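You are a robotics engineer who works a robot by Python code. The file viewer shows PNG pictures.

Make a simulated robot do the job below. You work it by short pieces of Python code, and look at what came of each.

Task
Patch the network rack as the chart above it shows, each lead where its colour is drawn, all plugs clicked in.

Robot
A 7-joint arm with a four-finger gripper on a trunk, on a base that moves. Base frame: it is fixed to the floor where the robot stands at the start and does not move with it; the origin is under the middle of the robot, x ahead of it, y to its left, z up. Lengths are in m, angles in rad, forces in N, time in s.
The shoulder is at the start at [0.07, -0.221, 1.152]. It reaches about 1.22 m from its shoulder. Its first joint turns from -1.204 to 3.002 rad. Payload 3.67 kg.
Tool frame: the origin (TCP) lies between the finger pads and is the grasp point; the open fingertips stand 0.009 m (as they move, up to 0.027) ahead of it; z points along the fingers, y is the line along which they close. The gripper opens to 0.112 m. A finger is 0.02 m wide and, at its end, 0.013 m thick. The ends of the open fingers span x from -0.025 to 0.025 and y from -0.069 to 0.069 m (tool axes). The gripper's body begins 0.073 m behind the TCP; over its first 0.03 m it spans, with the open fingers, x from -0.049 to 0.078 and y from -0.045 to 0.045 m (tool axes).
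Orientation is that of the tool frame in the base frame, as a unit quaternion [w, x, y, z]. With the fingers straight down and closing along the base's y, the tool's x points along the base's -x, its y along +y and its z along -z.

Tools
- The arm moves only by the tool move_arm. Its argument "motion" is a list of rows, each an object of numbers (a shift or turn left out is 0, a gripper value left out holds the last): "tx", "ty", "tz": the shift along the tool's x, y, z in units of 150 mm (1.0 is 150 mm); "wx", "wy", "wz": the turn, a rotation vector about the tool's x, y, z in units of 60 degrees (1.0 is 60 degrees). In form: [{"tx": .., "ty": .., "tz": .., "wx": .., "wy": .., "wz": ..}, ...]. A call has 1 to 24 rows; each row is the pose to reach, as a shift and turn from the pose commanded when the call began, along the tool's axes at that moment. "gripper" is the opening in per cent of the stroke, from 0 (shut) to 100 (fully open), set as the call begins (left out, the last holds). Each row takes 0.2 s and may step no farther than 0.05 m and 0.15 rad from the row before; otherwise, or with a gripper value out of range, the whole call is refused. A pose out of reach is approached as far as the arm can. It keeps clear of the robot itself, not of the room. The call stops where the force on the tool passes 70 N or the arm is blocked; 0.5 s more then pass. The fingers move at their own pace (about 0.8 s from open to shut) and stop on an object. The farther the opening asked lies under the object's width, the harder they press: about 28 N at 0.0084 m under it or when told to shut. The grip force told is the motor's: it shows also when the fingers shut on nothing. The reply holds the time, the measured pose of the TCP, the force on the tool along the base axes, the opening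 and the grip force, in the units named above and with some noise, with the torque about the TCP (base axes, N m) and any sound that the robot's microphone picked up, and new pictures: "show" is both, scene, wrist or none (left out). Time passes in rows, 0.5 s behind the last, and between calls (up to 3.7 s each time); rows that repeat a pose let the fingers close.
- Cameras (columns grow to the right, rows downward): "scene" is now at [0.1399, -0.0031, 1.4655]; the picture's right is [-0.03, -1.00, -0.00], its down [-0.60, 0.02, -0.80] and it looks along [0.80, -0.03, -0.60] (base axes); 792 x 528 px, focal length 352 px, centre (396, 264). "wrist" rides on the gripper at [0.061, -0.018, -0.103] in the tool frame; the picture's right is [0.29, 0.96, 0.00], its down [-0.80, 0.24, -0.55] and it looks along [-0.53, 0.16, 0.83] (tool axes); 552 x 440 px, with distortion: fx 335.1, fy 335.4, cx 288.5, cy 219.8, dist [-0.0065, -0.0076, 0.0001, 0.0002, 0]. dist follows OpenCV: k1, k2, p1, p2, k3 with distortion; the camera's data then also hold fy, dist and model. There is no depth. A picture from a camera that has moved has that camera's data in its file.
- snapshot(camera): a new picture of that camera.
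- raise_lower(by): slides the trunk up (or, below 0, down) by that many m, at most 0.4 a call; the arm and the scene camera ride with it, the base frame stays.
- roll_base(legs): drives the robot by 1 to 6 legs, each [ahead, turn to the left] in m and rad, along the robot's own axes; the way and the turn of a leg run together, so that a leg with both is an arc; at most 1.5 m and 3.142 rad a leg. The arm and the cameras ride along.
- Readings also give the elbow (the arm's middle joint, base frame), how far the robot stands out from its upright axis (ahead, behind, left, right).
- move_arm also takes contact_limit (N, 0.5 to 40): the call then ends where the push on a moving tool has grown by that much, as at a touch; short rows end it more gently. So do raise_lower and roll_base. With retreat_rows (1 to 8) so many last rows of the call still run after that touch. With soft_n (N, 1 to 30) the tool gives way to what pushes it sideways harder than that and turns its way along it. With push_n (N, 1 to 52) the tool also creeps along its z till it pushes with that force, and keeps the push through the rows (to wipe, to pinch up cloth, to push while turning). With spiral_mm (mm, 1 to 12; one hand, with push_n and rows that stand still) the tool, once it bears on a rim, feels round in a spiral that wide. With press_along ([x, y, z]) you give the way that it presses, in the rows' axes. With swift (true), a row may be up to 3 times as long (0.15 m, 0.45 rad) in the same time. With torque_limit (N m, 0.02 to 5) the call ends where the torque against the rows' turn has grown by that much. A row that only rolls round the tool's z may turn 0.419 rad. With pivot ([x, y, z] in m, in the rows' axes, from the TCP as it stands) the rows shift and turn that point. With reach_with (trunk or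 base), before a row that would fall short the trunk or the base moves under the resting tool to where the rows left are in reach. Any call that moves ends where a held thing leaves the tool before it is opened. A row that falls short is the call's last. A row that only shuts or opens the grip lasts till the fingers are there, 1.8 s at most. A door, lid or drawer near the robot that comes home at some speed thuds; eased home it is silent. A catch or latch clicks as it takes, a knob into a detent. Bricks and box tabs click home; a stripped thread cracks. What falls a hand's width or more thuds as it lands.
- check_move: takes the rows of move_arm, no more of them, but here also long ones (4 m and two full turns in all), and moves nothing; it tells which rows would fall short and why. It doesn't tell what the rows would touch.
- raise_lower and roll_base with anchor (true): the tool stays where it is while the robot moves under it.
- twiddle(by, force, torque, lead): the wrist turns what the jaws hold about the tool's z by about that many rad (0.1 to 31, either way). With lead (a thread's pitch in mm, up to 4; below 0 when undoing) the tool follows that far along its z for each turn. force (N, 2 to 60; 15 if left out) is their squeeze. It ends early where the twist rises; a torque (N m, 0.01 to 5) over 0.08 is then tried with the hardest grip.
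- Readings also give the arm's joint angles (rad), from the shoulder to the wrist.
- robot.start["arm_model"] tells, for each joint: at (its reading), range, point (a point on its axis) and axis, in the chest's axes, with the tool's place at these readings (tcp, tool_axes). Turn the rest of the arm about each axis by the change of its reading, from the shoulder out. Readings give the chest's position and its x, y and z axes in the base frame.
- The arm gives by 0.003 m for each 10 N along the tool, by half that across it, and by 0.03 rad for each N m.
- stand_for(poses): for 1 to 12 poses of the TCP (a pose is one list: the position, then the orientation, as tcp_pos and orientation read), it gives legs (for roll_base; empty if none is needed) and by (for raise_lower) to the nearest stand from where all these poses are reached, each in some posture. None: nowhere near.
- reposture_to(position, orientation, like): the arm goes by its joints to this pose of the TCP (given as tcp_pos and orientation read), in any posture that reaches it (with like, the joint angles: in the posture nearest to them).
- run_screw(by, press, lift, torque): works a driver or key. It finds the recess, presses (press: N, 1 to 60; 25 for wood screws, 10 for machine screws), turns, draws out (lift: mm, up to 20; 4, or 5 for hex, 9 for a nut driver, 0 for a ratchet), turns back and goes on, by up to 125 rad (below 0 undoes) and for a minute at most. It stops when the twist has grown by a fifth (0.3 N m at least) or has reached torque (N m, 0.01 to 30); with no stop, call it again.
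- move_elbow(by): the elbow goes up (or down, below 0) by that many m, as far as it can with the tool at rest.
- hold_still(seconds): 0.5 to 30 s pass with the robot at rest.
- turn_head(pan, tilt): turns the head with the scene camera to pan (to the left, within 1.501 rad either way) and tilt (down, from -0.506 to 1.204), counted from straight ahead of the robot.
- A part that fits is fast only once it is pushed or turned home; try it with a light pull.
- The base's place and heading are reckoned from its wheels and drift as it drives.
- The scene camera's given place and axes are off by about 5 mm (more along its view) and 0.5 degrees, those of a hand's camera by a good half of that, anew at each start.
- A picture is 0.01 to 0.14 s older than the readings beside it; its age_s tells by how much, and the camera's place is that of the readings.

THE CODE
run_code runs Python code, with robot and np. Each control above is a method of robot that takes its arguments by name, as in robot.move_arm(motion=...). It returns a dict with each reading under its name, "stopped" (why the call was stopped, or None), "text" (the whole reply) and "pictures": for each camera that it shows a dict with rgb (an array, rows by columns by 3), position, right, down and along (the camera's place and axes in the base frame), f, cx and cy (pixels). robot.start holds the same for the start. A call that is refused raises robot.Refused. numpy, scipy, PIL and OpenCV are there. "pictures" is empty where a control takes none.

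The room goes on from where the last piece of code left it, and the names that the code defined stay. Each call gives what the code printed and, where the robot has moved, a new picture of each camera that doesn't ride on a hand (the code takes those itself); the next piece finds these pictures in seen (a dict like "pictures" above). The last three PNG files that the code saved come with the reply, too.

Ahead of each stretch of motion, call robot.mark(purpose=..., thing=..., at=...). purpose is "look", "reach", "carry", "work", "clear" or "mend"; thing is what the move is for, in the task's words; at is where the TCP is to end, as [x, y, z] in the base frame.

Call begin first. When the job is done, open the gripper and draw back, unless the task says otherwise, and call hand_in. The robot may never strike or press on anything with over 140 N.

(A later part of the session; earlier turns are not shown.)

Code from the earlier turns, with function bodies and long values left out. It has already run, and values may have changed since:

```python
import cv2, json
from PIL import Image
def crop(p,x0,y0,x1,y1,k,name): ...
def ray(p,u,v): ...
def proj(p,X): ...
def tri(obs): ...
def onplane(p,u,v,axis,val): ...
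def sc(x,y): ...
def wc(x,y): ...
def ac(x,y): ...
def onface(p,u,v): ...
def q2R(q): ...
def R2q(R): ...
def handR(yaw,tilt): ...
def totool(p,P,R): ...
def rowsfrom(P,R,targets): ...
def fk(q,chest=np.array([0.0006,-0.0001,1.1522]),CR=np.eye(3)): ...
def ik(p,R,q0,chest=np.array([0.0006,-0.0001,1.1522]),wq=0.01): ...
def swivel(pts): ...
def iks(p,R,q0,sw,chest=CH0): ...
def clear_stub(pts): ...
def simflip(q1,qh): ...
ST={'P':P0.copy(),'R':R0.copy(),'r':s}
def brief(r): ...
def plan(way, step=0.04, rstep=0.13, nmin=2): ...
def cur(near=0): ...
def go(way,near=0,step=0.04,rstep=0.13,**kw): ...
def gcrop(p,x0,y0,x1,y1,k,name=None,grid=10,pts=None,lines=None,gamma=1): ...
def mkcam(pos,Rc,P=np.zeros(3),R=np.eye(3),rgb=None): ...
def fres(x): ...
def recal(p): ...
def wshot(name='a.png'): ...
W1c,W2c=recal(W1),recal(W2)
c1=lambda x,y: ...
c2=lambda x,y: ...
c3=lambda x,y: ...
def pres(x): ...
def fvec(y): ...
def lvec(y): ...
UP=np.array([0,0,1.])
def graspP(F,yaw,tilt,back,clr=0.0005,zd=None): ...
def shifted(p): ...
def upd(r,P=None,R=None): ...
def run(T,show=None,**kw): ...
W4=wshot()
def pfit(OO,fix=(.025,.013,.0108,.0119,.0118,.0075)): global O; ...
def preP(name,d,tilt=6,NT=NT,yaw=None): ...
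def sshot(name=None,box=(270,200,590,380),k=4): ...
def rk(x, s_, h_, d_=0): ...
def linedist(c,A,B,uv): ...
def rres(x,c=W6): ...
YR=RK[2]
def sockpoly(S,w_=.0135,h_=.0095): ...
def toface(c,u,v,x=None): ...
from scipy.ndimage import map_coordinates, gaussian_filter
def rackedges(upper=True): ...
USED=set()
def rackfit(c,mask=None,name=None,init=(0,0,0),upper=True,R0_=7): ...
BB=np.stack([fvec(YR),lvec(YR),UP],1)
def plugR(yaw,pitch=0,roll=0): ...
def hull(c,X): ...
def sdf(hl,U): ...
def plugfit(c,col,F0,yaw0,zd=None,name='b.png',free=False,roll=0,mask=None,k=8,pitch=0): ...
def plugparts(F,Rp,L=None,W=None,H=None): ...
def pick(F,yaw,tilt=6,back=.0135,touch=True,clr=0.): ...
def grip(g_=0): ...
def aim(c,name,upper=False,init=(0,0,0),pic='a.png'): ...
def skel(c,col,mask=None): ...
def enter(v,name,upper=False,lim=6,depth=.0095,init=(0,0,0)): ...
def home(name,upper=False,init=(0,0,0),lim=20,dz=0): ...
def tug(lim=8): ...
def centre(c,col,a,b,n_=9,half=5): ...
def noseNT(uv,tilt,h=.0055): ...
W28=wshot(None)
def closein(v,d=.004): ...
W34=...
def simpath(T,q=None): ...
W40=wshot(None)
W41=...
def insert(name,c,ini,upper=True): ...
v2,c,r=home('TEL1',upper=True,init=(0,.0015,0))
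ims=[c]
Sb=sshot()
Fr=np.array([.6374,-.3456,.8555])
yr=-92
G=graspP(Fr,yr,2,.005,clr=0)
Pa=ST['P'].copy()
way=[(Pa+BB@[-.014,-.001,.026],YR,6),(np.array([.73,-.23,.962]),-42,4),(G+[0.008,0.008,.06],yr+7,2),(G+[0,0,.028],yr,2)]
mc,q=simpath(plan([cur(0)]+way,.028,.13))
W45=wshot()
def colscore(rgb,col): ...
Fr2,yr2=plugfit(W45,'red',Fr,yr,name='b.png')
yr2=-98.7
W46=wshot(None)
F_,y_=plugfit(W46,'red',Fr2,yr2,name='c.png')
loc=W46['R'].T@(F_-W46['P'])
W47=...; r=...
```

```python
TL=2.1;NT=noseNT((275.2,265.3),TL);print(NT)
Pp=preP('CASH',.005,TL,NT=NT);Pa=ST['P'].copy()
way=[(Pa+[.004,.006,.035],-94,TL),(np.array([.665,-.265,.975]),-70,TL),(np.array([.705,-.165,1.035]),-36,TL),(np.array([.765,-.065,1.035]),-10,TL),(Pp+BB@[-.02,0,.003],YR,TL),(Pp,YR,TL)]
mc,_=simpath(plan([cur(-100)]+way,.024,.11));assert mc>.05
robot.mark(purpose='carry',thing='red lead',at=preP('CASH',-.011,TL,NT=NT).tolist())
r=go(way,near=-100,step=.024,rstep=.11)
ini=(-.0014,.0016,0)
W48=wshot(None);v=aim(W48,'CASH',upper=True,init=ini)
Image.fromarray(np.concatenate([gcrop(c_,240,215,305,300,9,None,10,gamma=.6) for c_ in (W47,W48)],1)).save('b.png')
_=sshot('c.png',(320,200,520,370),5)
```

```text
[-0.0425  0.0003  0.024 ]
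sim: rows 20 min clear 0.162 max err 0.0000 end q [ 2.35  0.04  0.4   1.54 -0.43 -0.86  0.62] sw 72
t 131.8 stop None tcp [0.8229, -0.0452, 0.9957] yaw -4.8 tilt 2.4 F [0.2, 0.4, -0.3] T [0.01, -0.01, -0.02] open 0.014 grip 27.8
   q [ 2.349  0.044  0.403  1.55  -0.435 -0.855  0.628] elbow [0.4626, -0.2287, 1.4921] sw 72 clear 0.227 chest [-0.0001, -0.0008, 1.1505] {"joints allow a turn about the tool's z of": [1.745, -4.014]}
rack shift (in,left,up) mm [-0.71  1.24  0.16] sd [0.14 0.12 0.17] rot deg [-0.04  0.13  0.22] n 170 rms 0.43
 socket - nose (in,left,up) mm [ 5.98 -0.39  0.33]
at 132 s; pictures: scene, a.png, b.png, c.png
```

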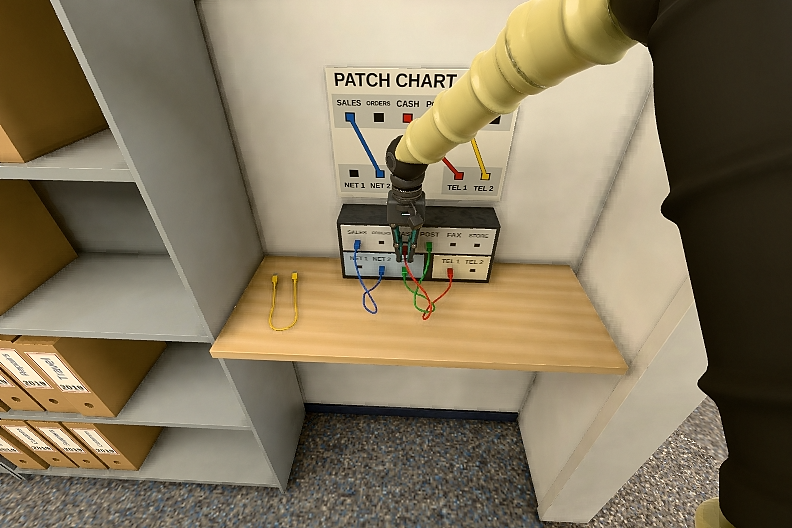

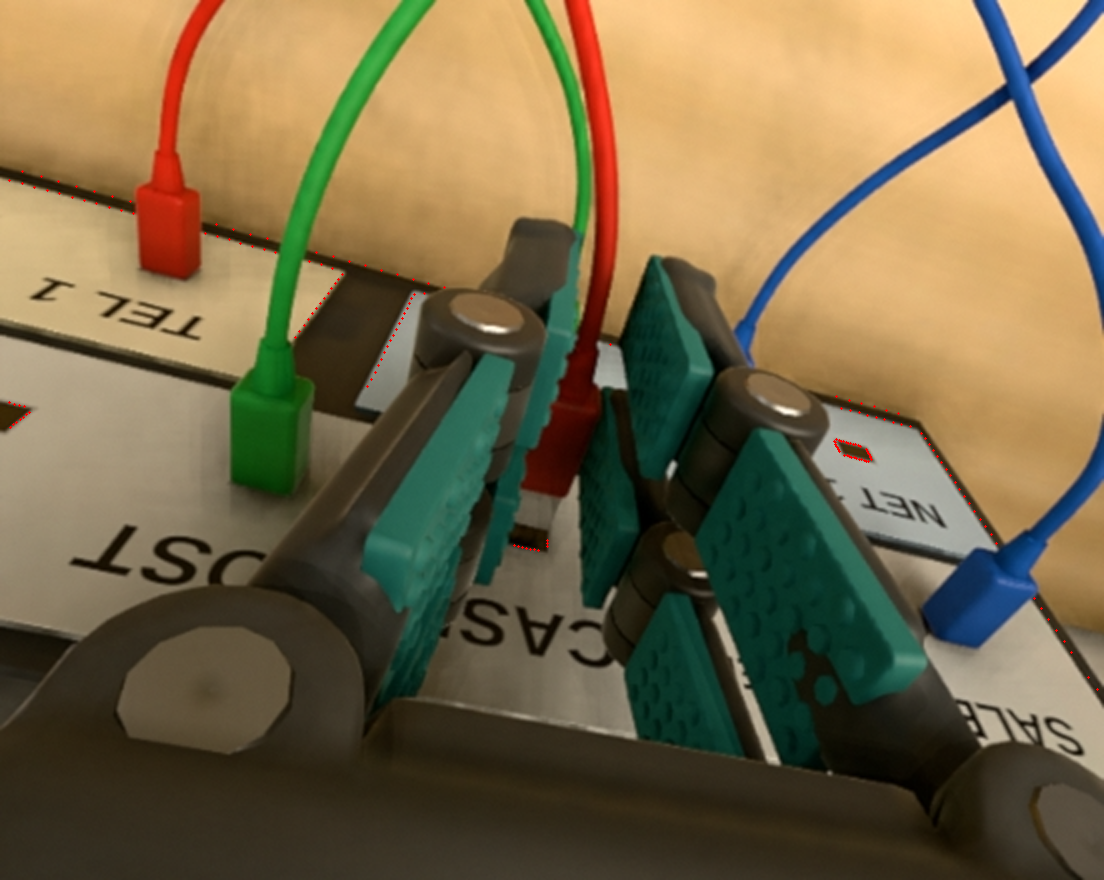

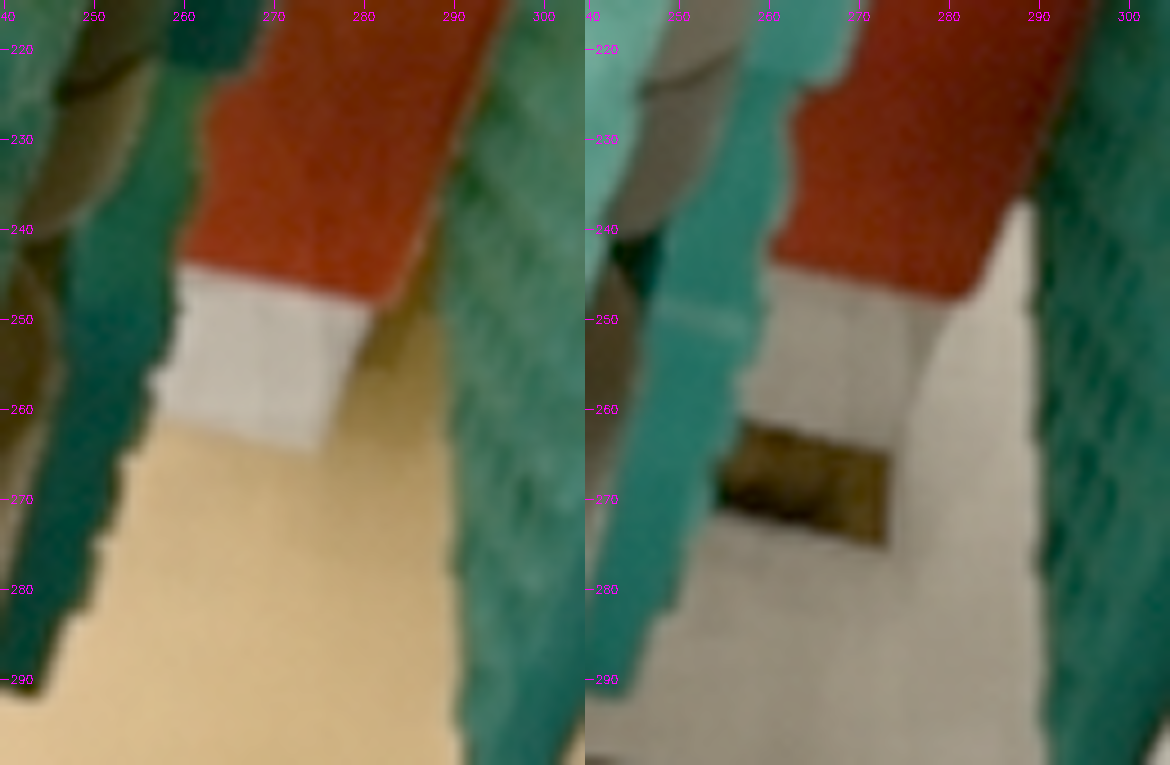

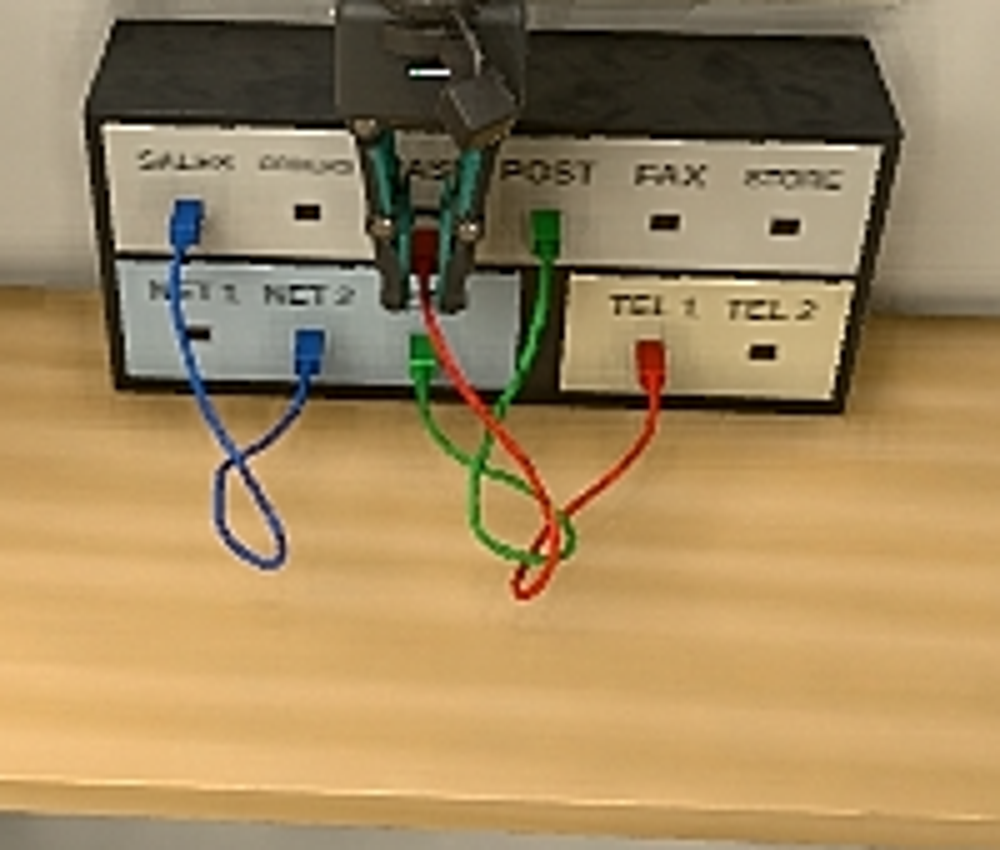

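```python
robot.mark(purpose='work',thing='red lead into CASH',at=(ST['P']+BB@[v[0]+.011,v[1],v[2]]).tolist())
print(insert('CASH',W48,(-.0008,.0013,0)))
```

```text
rack shift (in,left,up) mm [-0.72  1.25  0.14] sd [0.14 0.12 0.17] rot deg [-0.06  0.12  0.22] n 171 rms 0.44
 socket - nose (in,left,up) mm [ 5.98 -0.38  0.31]
t 134.4 stop stopped in row 9: the force on the tool changed by as much as was asked; the commanded pose now lies on the row's line, as far along as the tool got tcp [0.8342, -0.0458, 0.9963] yaw -4.8 tilt 2.4 F [-1.4, 1.7, 0.2] T [0.04, 0.05, 0.06] open 0.014 grip 28.1
   q [ 2.334  0.044  0.403  1.515 -0.429 -0.873  0.613] elbow [0.4651, -0.23, 1.4847] sw 72 clear 0.225 chest [-0.0001, -0.0005, 1.1506] {"joints allow a turn about the tool's z of": [1.92, -4.014], 'stopped in row 9': "the force on the tool changed by as much as was asked; the commanded pose now lies on the row's line, as far along as the tool got"}
rack shift (in,left,up) mm [-1.13  1.44 -0.06] sd [0.15 0.18 0.28] rot deg [-0.02  0.03  0.18] n 175 rms 0.42
 socket - nose (in,left,up) mm [-5.74 -0.61 -0.48]
t 137.0 stop stopped in row 10: the force on the tool changed by as much as was asked; the commanded pose now lies on the row's line, as far along as the tool got tcp [0.8403, -0.0464, 0.9977] yaw -4.8 tilt 2.1 F [-5.0, 0.8, 2.1] T [-0.01, -0.01, -0.02] open 0.014 grip 27.8
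   q [ 2.321  0.044  0.403  1.491 -0.424 -0.892  0.602] elbow [0.4736, -0.2309, 1.482] sw 72 clear 0.224 chest [-0.0004, -0.0006, 1.1506] {"joints allow a turn about the tool's z of": [1.92, -4.014], 'heard': 'snap', 'stopped in row 10': "the force on the tool changed by as much as was asked; the commanded pose now lies on the row's line, as far along as the tool got"}
rack shift (in,left,up) mm [-0.82  1.21  0.99] sd [0.16 0.19 0.34] rot deg [-0.01  0.01  0.24] n 171 rms 0.42
 socket - nose (in,left,up) mm [-11.43  -0.72  -0.58]
t 139.1 stop stopped in row 8: the force on the tool changed by as much as was asked; the commanded pose now lies on the row's line, as far along as the tool got tcp [0.8384, -0.0463, 0.9955] yaw -4.5 tilt 2.7 F [2.3, 2.1, -0.8] T [0.06, 0.03, 0.08] open 0.014 grip 27.2
   q [ 2.33   0.038  0.398  1.503 -0.429 -0.873  0.604] elbow [0.4712, -0.2271, 1.4847] sw 72 clear 0.228 chest [0.0003, -0.0005, 1.1506] {"joints allow a turn about the tool's z of": [1.92, -4.014], 'stopped in row 8': "the force on the tool changed by as much as was asked; the commanded pose now lies on the row's line, as far along as the tool got"}
tug moved [-1.9 -0.1 -2.2] held
True
at 139 s; pictures: scene, a.png, b.png
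```

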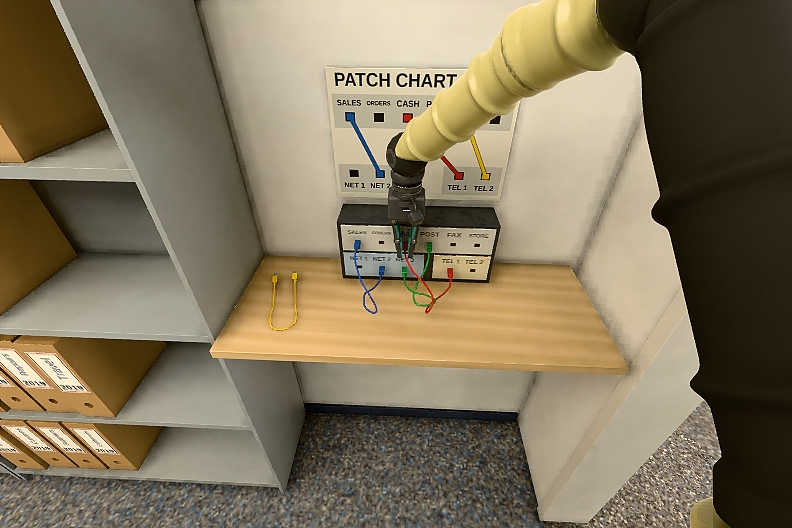

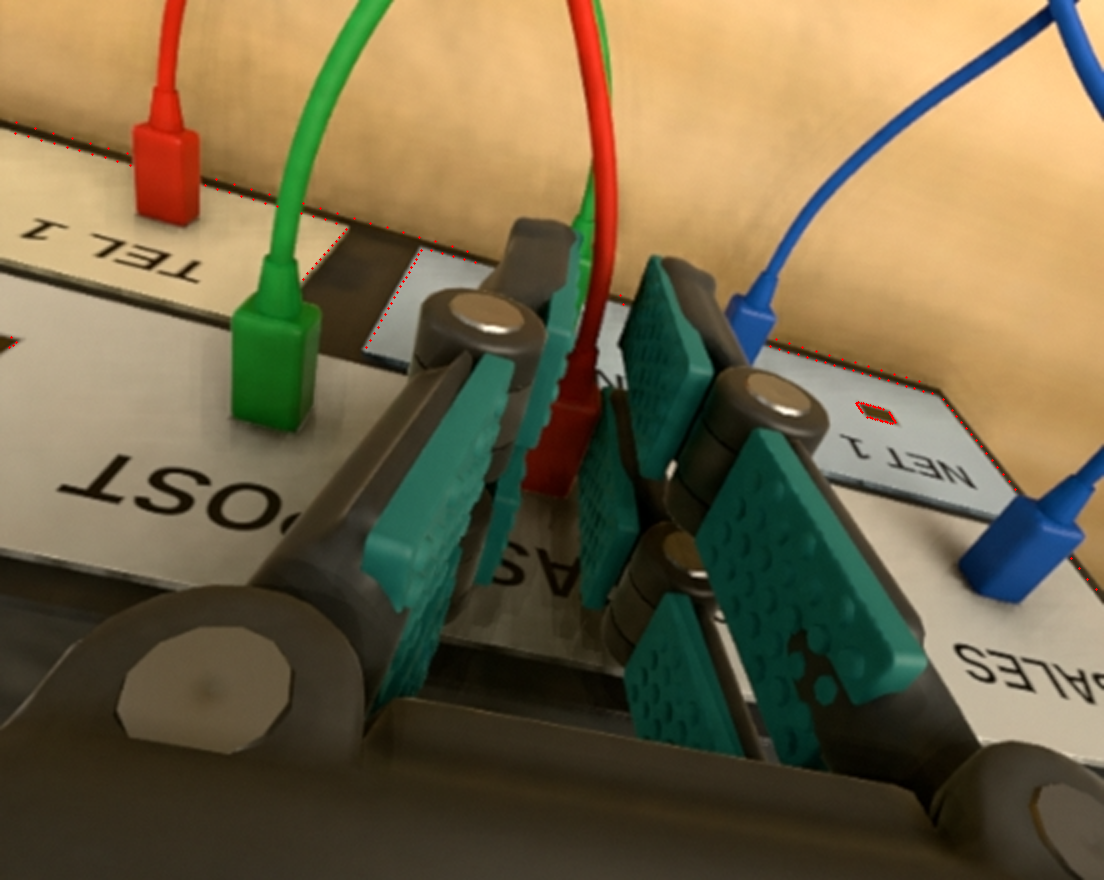

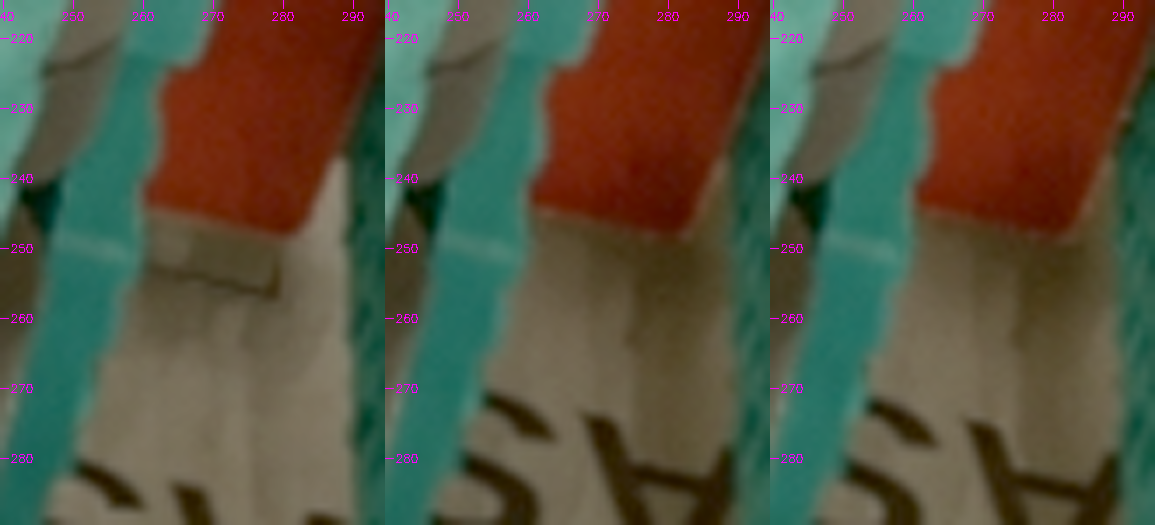

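```python
USED.add('CASH')
Fy2,yy2=plugfit(W28,'yellow',(.905,.253),10,name='a.png')
Fy,yy=plugfit(W28,'yellow',(.897,.304),10,name='b.png')
print('shelf foot',onplane(W28,510,307,2,.85),onplane(W28,551,272,2,.85),onplane(W2c,308,330,2,.85),onplane(W2c,182,295,2,.85),onplane(W2c,95,266,2,.85),onplane(W2c,10,242,2,.85))
Sb=sshot();print(onplane(Sb,274.7,278.5,2,.862),onplane(Sb,273.5,305,2,.859),onplane(Sb,280,330,2,.859))
G=graspP(Fy,yy,6,.0135,clr=0);print(G)
Pa=ST['P'].copy()
way=[(Pa+BB@[-.014,0,.028],YR,2),(np.array([.815,.08,1.035]),0,4),(G+[-.008,-.04,.085],yy-2,6),(G+[0,0,.028],yy,6)]
mc,q=simpath(plan([cur(0)]+way,.035,.14));mc,q=simpath([(G,handR(yy,6))],q);print(fk(q)[2])
```

```text
yellow front [0.8994 0.2485 0.8555] yaw 4.7 rms 0.300
yellow front [0.8907 0.2991 0.8555] yaw 3.5 rms 0.327
shelf foot [0.9971 0.3576 0.85  ] [0.9401 0.3666 0.85  ] [0.6507 0.3819 0.85  ] [0.8147 0.3749 0.85  ] [0.9119 0.3623 0.85  ] [0.9962 0.3593 0.85  ]
[0.8827 0.2989 0.862 ] [0.7826 0.2785 0.859 ] [0.6992 0.2436 0.859 ]
[0.8496 0.2966 0.8795]
sim: rows 14 min clear 0.228 max err 0.0000 end q [ 2.02 -0.38  0.58  0.98 -0.51 -1.    0.79] sw 69
sim: rows 1 min clear 0.400 max err 0.0000 end q [ 1.98 -0.38  0.59  0.98 -0.55 -0.98  0.8 ] sw 67
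[[ 0.0704 -0.1362  1.1523]
 [ 0.0704 -0.2215  1.1523]
 [ 0.2034 -0.1634  1.2094]
 [ 0.519  -0.0092  1.3115]
 [ 0.6332  0.0888  1.2636]
 [ 0.8268  0.2955  1.1014]
 [ 0.8326  0.2959  1.0467]]
at 139 s; pictures: a.png, b.png
```

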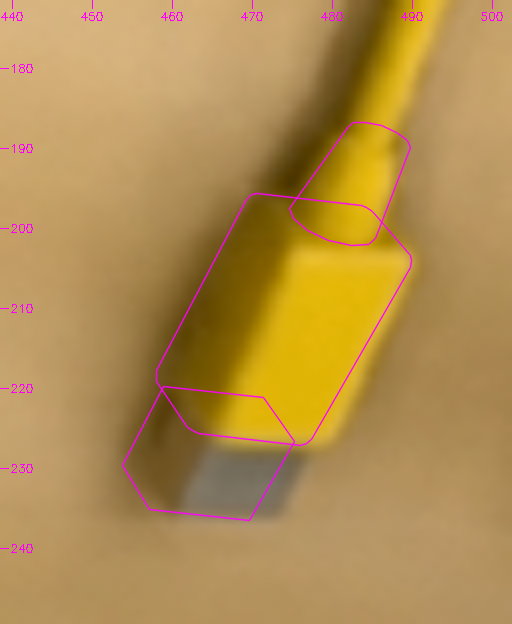

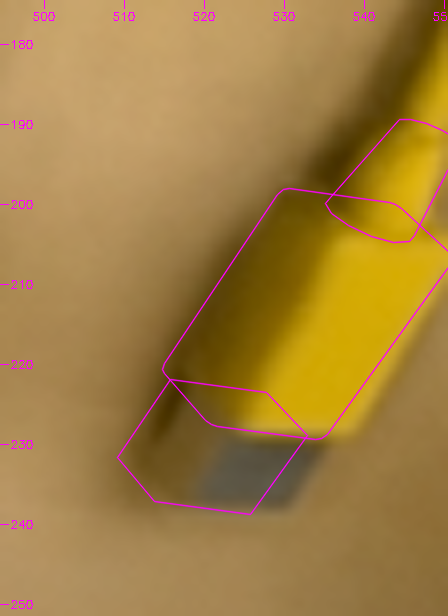

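```python
Fy=np.array([.8915,.3015,.8555]);yy=10.5
G=graspP(Fy,yy,6,.0135,clr=0);print(G)
way=[(Pa+BB@[-.014,0,.028],YR,2),(np.array([.815,.08,1.04]),0,4),(G+[-.008,-.04,.085],yy-2,6),(G+[0,-.001,.028],yy,6)]
robot.mark(purpose='clear',thing='red lead',at=(Pa+BB@[-.014,0,.028]).tolist())
r=grip(27)
robot.mark(purpose='reach',thing='yellow lead',at=G.tolist())
r=go(way,step=.032,rstep=.14)
W50=wshot()
hs=[hull(W50,p_) for p_ in plugparts(Fy,plugR(yy))]
gcrop(W50,240,135,320,245,9,'b.png',10,gamma=.8,lines=[(np.r_[h_,h_[:1]],(255,0,255)) for h_ in hs])
```

```text
[0.851  0.294  0.8795]
t 139.8 stop None tcp [0.8396, -0.0474, 0.9955] yaw -5.0 tilt 2.3 F [0.2, -0.8, 0.0] T [0.01, 0.04, -0.03] open 0.0302 grip 0.0
   q [ 2.327  0.04   0.398  1.499 -0.424 -0.883  0.606] elbow [0.4709, -0.2284, 1.4817] sw 72 clear 0.227 chest [-0.0001, -0.0005, 1.1506] {'mean force': [0.69, 0.69, -0.25], "joints allow a turn about the tool's z of": [1.92, -4.014]}
t 143.2 stop None tcp [0.8486, 0.2924, 0.9066] yaw 10.5 tilt 6.1 F [0.1, -0.4, -1.0] T [0.0, -0.01, -0.01] open 0.0302 grip 0.1
   q [ 1.981 -0.318  0.7    1.    -0.667 -1.021  0.728] elbow [0.526, -0.0389, 1.3198] sw 60 clear 0.381 chest [0.0006, -0.0007, 1.1496] {"joints allow a turn about the tool's z of": [2.269, -3.84]}
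at 143 s; pictures: scene, a.png, b.png
```

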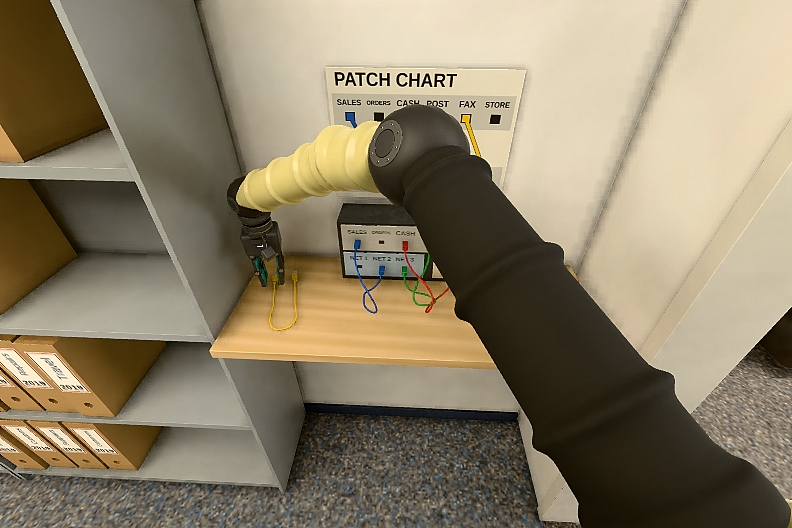

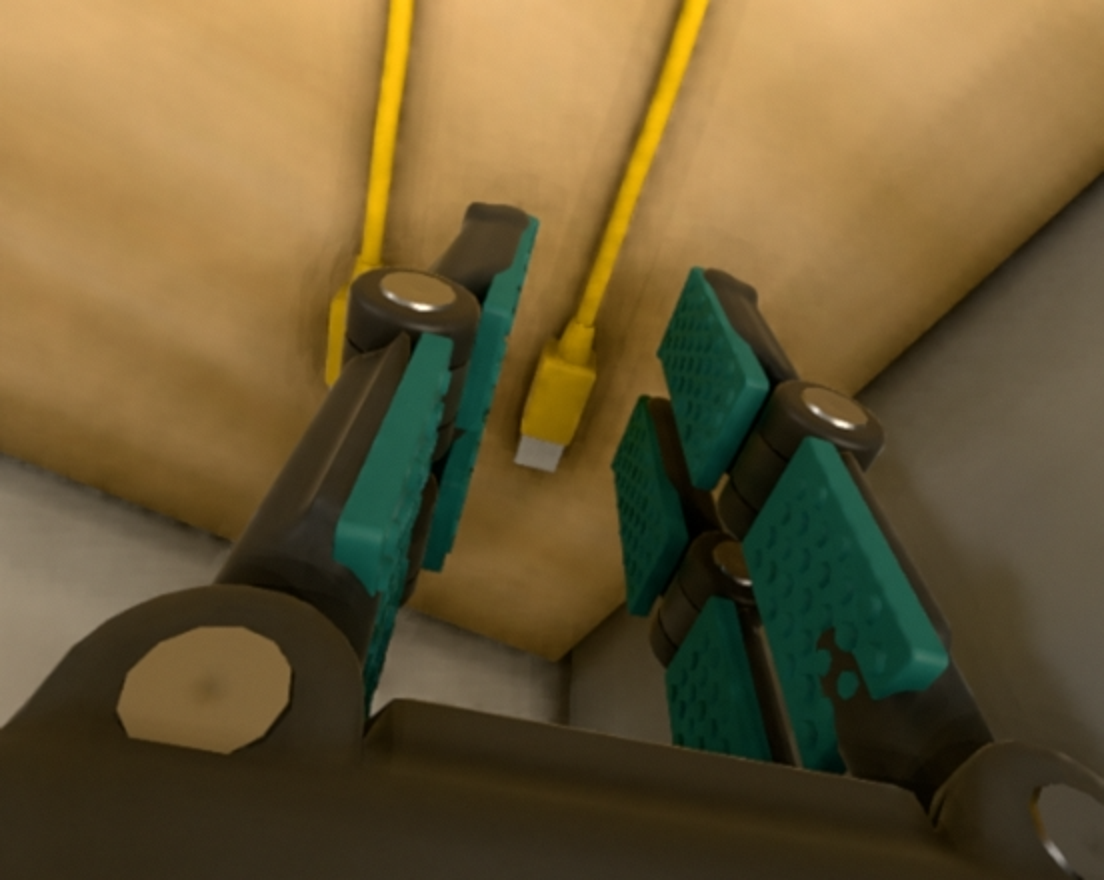

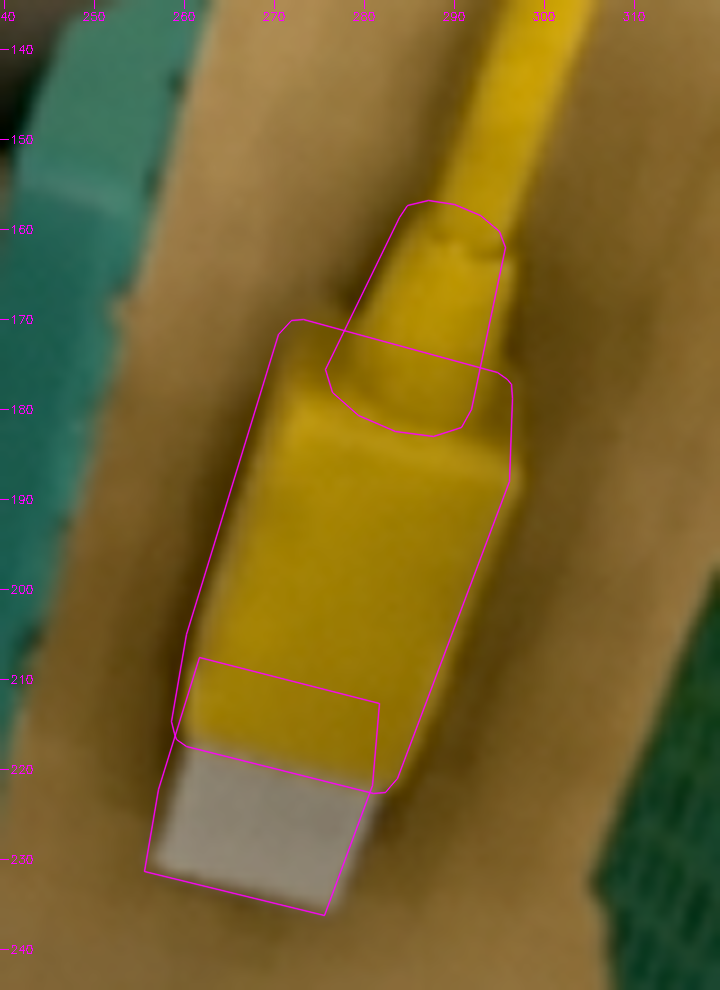

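```python
Fy2_=Fy+lvec(yy)*.0006-fvec(yy)*.0003
r=pick(Fy2_,yy,back=.0132)
W51=wshot(None)
def nosecorner(c,box=(240,240,295,285)):
    a=c['rgb'][box[1]:box[3],box[0]:box[2]].astype(float);g_=gaussian_filter(a[...,2]/a.sum(2),.7)>.25
    n_,lab,st,cen=cv2.connectedComponentsWithStats((g_&(a[...,0]>a[...,1]*.95)).astype(np.uint8))
    k=1+st[1:,4].argmax();return cen[k]+box[:2],st[k,4]
cn,ar=nosecorner(W51);print(cn,ar,'reference',nosecorner(W4))
Image.fromarray(np.concatenate([gcrop(c_,235,185,305,280,8,None,10,gamma=.6) for c_ in (W40,W51)],1)).save('c.png')
if abs(cn[1]-258.5)<3 and abs(cn[0]-262)<7:
    r=run([(ST['P']-UP*.0008,ST['R'])],gripper=0);W52=wshot()
    Image.fromarray(np.concatenate([gcrop(c_,240,195,305,285,9,None,10,gamma=.6) for c_ in (W41,W52)],1)).save('b.png')
```

```text
t 145.9 stop stopped in row 10: the force on the tool changed by as much as was asked; the commanded pose now lies on the row's line, as far along as the tool got tcp [0.8509, 0.2949, 0.8789] yaw 10.5 tilt 6.1 F [-0.2, 0.7, 2.0] T [-0.04, 0.05, 0.01] open 0.0302 grip 0.1
   q [ 1.944 -0.333  0.677  0.979 -0.667 -0.998  0.726] elbow [0.5303, -0.0284, 1.2998] sw 61 clear 0.384 chest [0.0004, -0.0006, 1.1495] {"joints allow a turn about the tool's z of": [2.269, -3.84], 'stopped in row 10': "the force on the tool changed by as much as was asked; the commanded pose now lies on the row's line, as far along as the tool got"}
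G [0.8509 0.2946 0.8795] off [ 0.   0.3 -0.6]
[260.4459 259.9324] 296 reference (array([261.7601, 258.1532]), np.int32(346))
t 146.6 stop None tcp [0.8511, 0.2946, 0.8784] yaw 10.5 tilt 6.1 F [-1.2, -0.1, 2.3] T [0.03, -0.04, 0.03] open 0.0143 grip 27.5
   q [ 1.936 -0.323  0.7    0.979 -0.7   -1.007  0.738] elbow [0.5326, -0.0321, 1.2995] sw 59 clear 0.382 chest [-0.0005, 0.0001, 1.149] {"joints allow a turn about the tool's z of": [2.269, -3.84]}
at 147 s; pictures: scene, c.png, a.png, b.png
```

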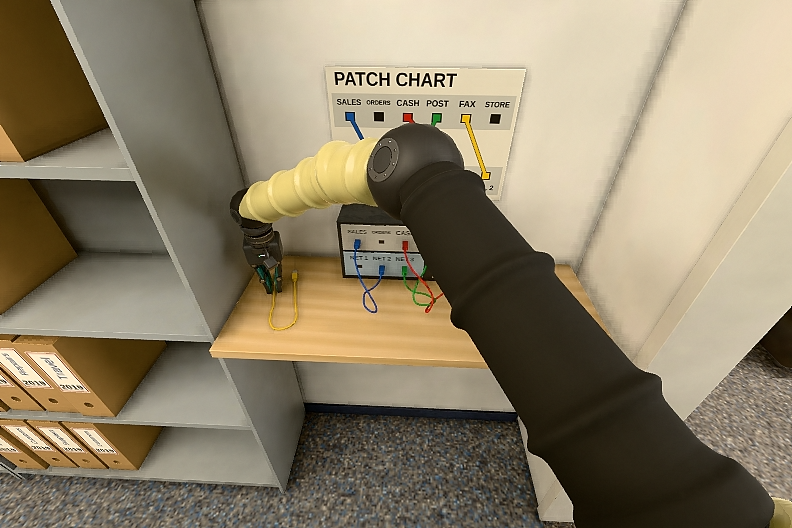

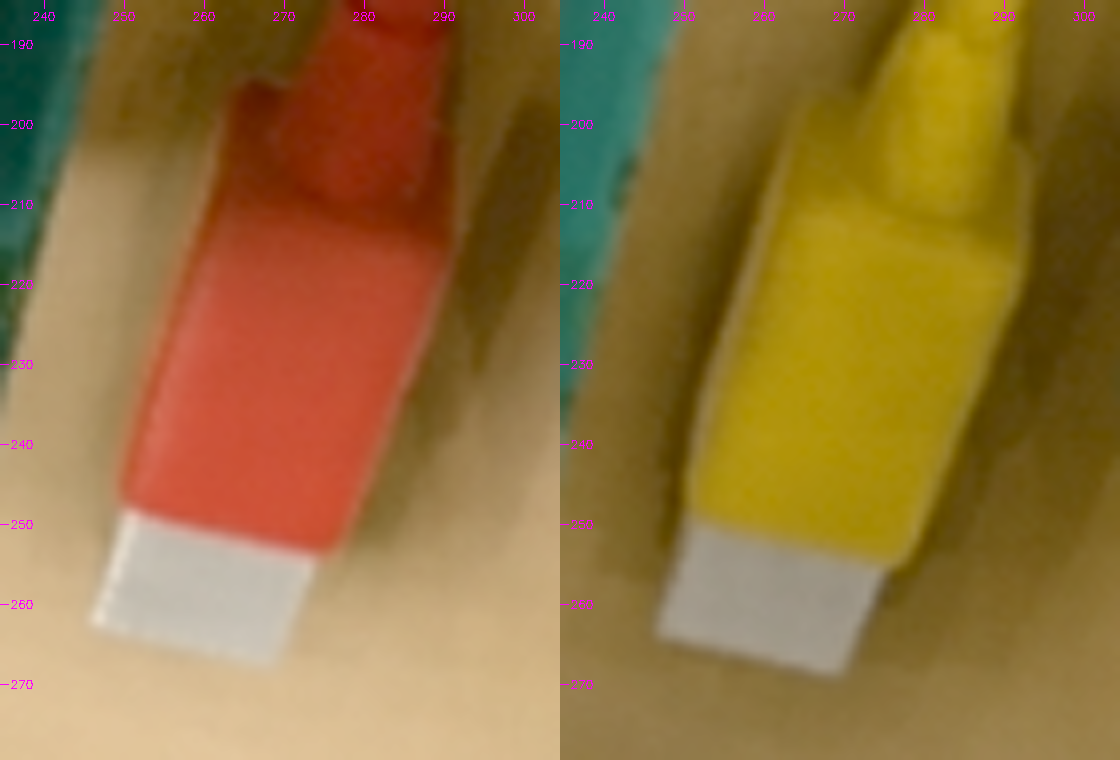

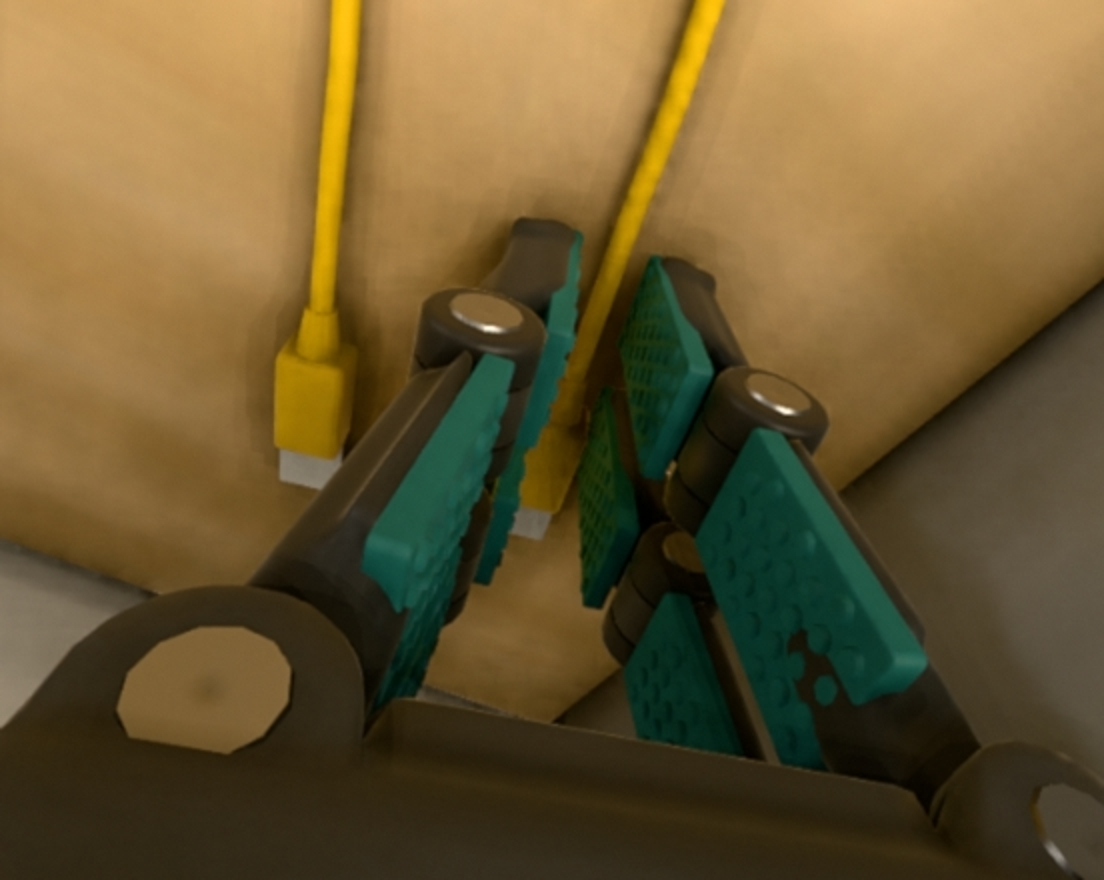

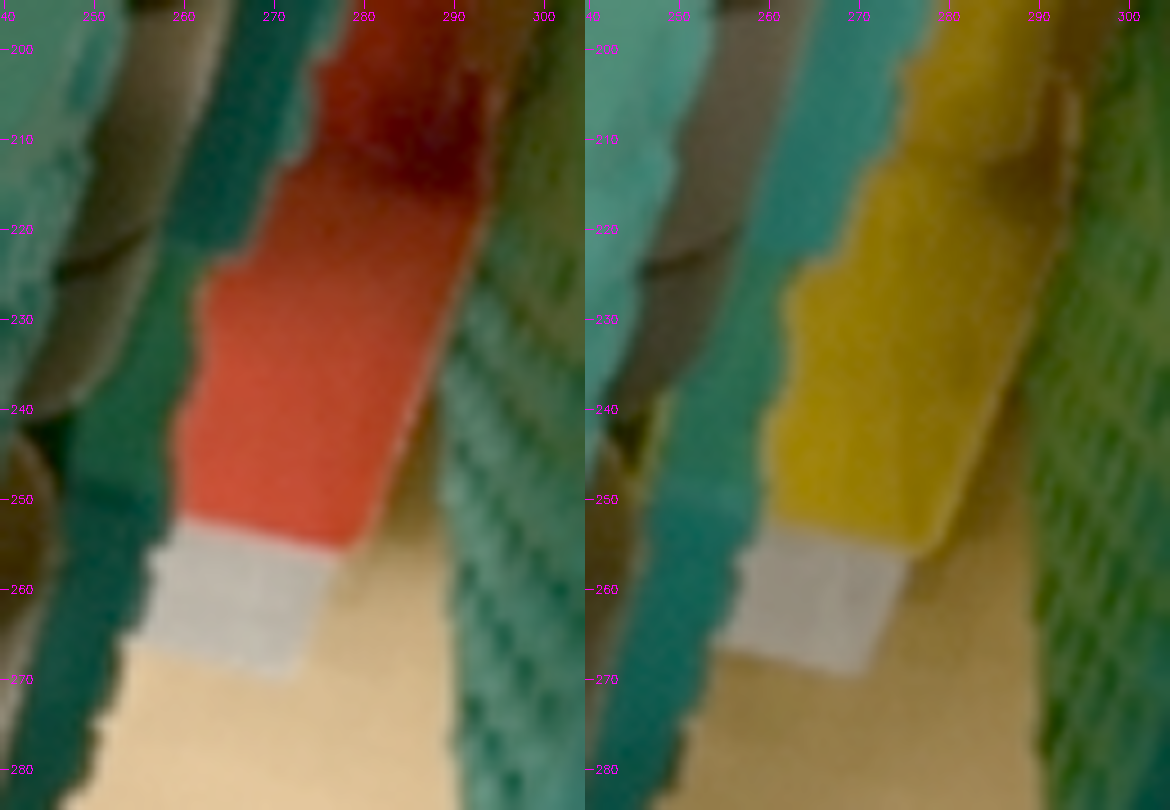

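```python
TL=6.1;NT=noseNT((270.8,270.3),TL);print(NT)
Pa=ST['P'].copy()
way=[(Pa+[-.004,-.005,.05],10,TL),(np.array([.80,.255,1.08]),5,TL),(np.array([.76,.22,1.21]),0,TL)]
mc,_=simpath(plan([cur(0)]+way,.026,.11));assert mc>.05
robot.mark(purpose='carry',thing='yellow lead',at=preP('TEL2',-.011,TL,NT=NT).tolist())
r=go(way,step=.026,rstep=.11)
W53=wshot()
Sb=sshot('c.png',(190,60,450,370),3)
```

```text
[-0.0508  0.0002  0.0296]
sim: rows 15 min clear 0.332 max err 0.0000 end q [ 2.43 -0.12  0.84  1.27 -0.54 -1.24  0.9 ] sw 63
t 149.9 stop None tcp [0.7618, 0.221, 1.2118] yaw 0.5 tilt 5.8 F [0.0, -0.2, -0.3] T [0.0, -0.03, 0.04] open 0.0143 grip 27.8
   q [ 2.431 -0.122  0.841  1.265 -0.539 -1.251  0.892] elbow [0.4229, -0.1314, 1.5244] sw 63 clear 0.334 chest [0.0006, 0.0001, 1.1488] {"joints allow a turn about the tool's z of": [1.047, -4.189]}
at 151 s; pictures: scene, a.png, c.png
```

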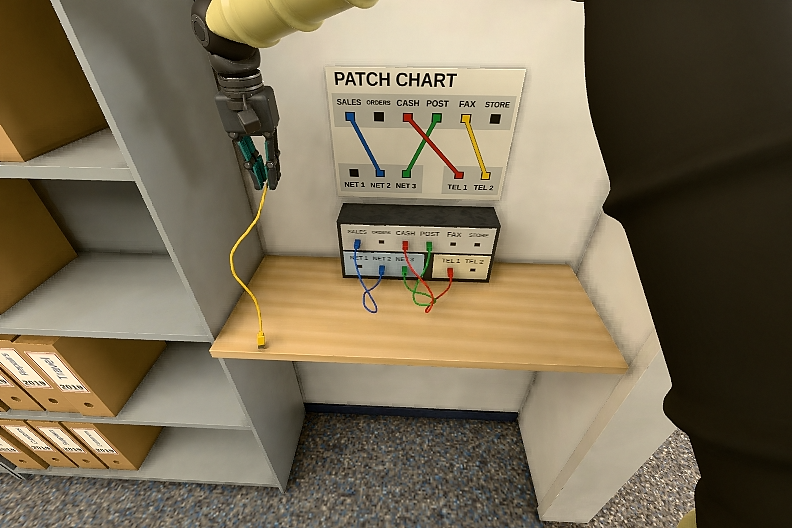

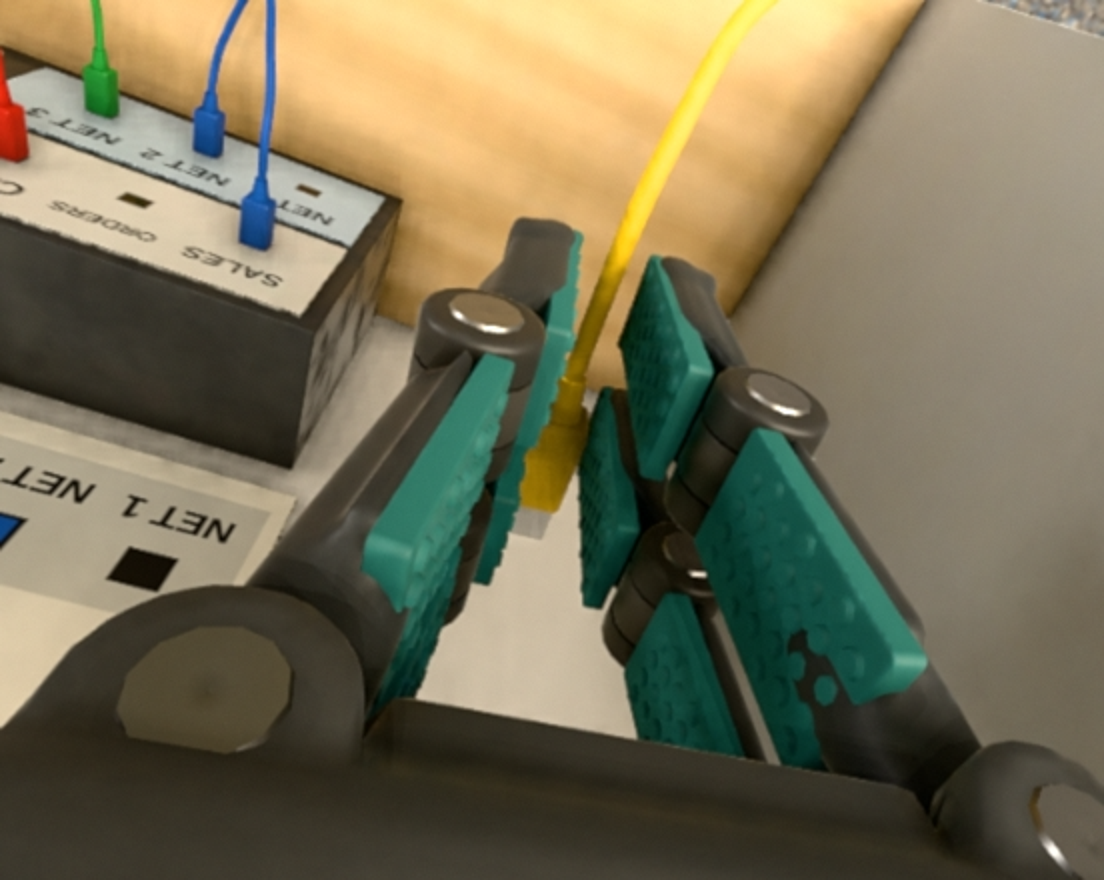

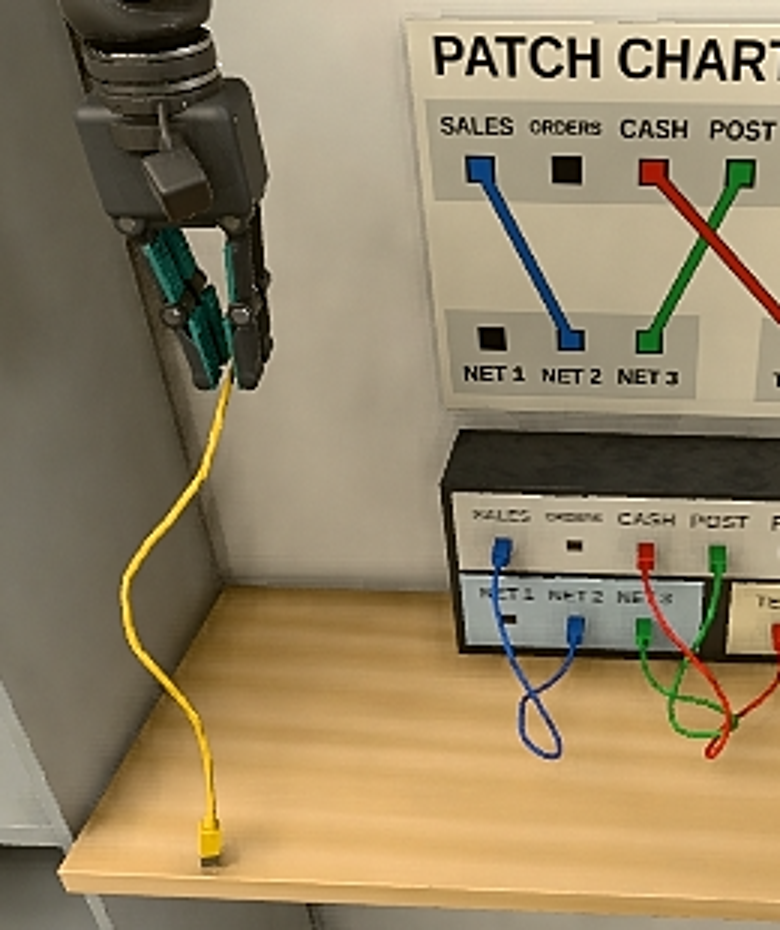

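```python
Sc=sshot();Sd=seen['scene']
Image.fromarray(np.concatenate([gcrop(c_,220,240,300,365,6,None,10) for c_ in (Sb,Sd,Sc)],1)).save('c.png')
for z in (.856,.88,.9,.92,.95):print(z,onplane(Sc,261,348,2,z))
for z in (1.0,1.04,1.08):print(z,onplane(Sc,231,260,2,z))
for z in (1.16,1.17,1.18):print(z,onplane(W53,380,0,2,z))
```

```text
0.856 [0.6494 0.2737 0.856 ]
0.88 [0.6292 0.2627 0.88  ]
0.9 [0.6124 0.2536 0.9   ]
0.92 [0.5957 0.2445 0.92  ]
0.95 [0.5705 0.2308 0.95  ]
1.0 [0.779  0.3415 1.    ]
1.04 [0.7237 0.3117 1.04  ]
1.08 [0.6685 0.2819 1.08  ]
1.16 [0.6974 0.2338 1.16  ]
1.17 [0.697  0.2316 1.17  ]
1.18 [0.6966 0.2295 1.18  ]
at 152 s; pictures: c.png
```

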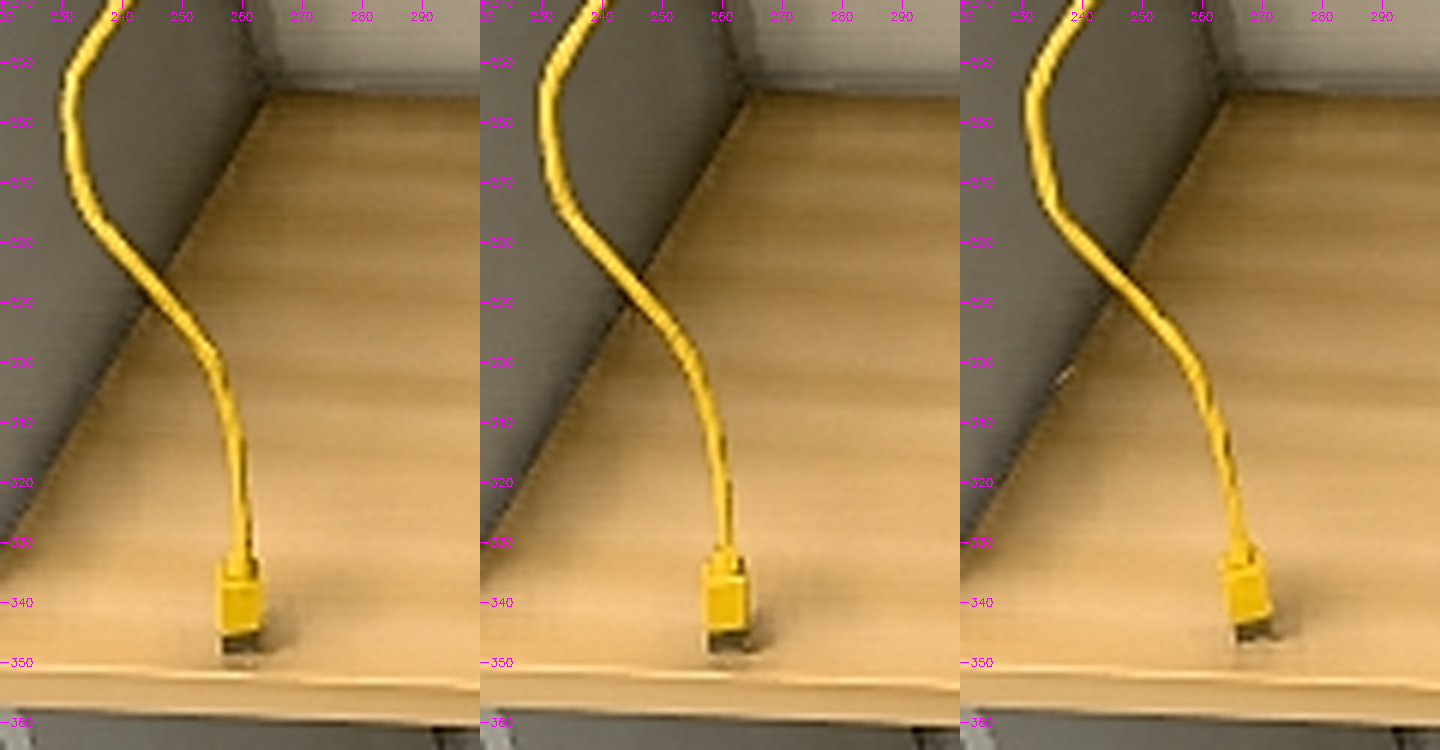

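```python
way=[(np.array([.745,.10,1.24]),-3,TL),(np.array([.745,-.20,1.245]),-5,TL),(np.array([.80,-.32,1.24]),-5,TL),(np.array([.84,-.345,1.235]),-5,TL)]
mc,q=simpath(plan([cur(0)]+way,.028,.11))
way2=[(np.array([.83,-.335,1.16]),-5,TL),(np.array([.775,-.30,1.04]),-5,TL),(np.array([.765,-.245,.95]),-5,TL),(preP('TEL2',.007,TL,NT=NT),YR,TL)]
mc2,q=simpath(plan([way[-1]]+way2,.028,.11),q)
if min(mc,mc2)>.05:
    r=go(way,step=.028,rstep=.11)
    W54=wshot()
    Sb=sshot('c.png',(400,80,660,380),3)
```

```text
sim: rows 23 min clear 0.010 max err 0.0000 end q [ 2.53  0.55  0.52  1.39 -0.77 -1.32  0.43] sw 45
sim: rows 15 min clear 0.006 max err 0.0000 end q [ 2.28  0.44  0.44  1.74 -0.97 -0.78  0.8 ] sw 55
at 152 s; pictures: none, as the robot has not moved
```

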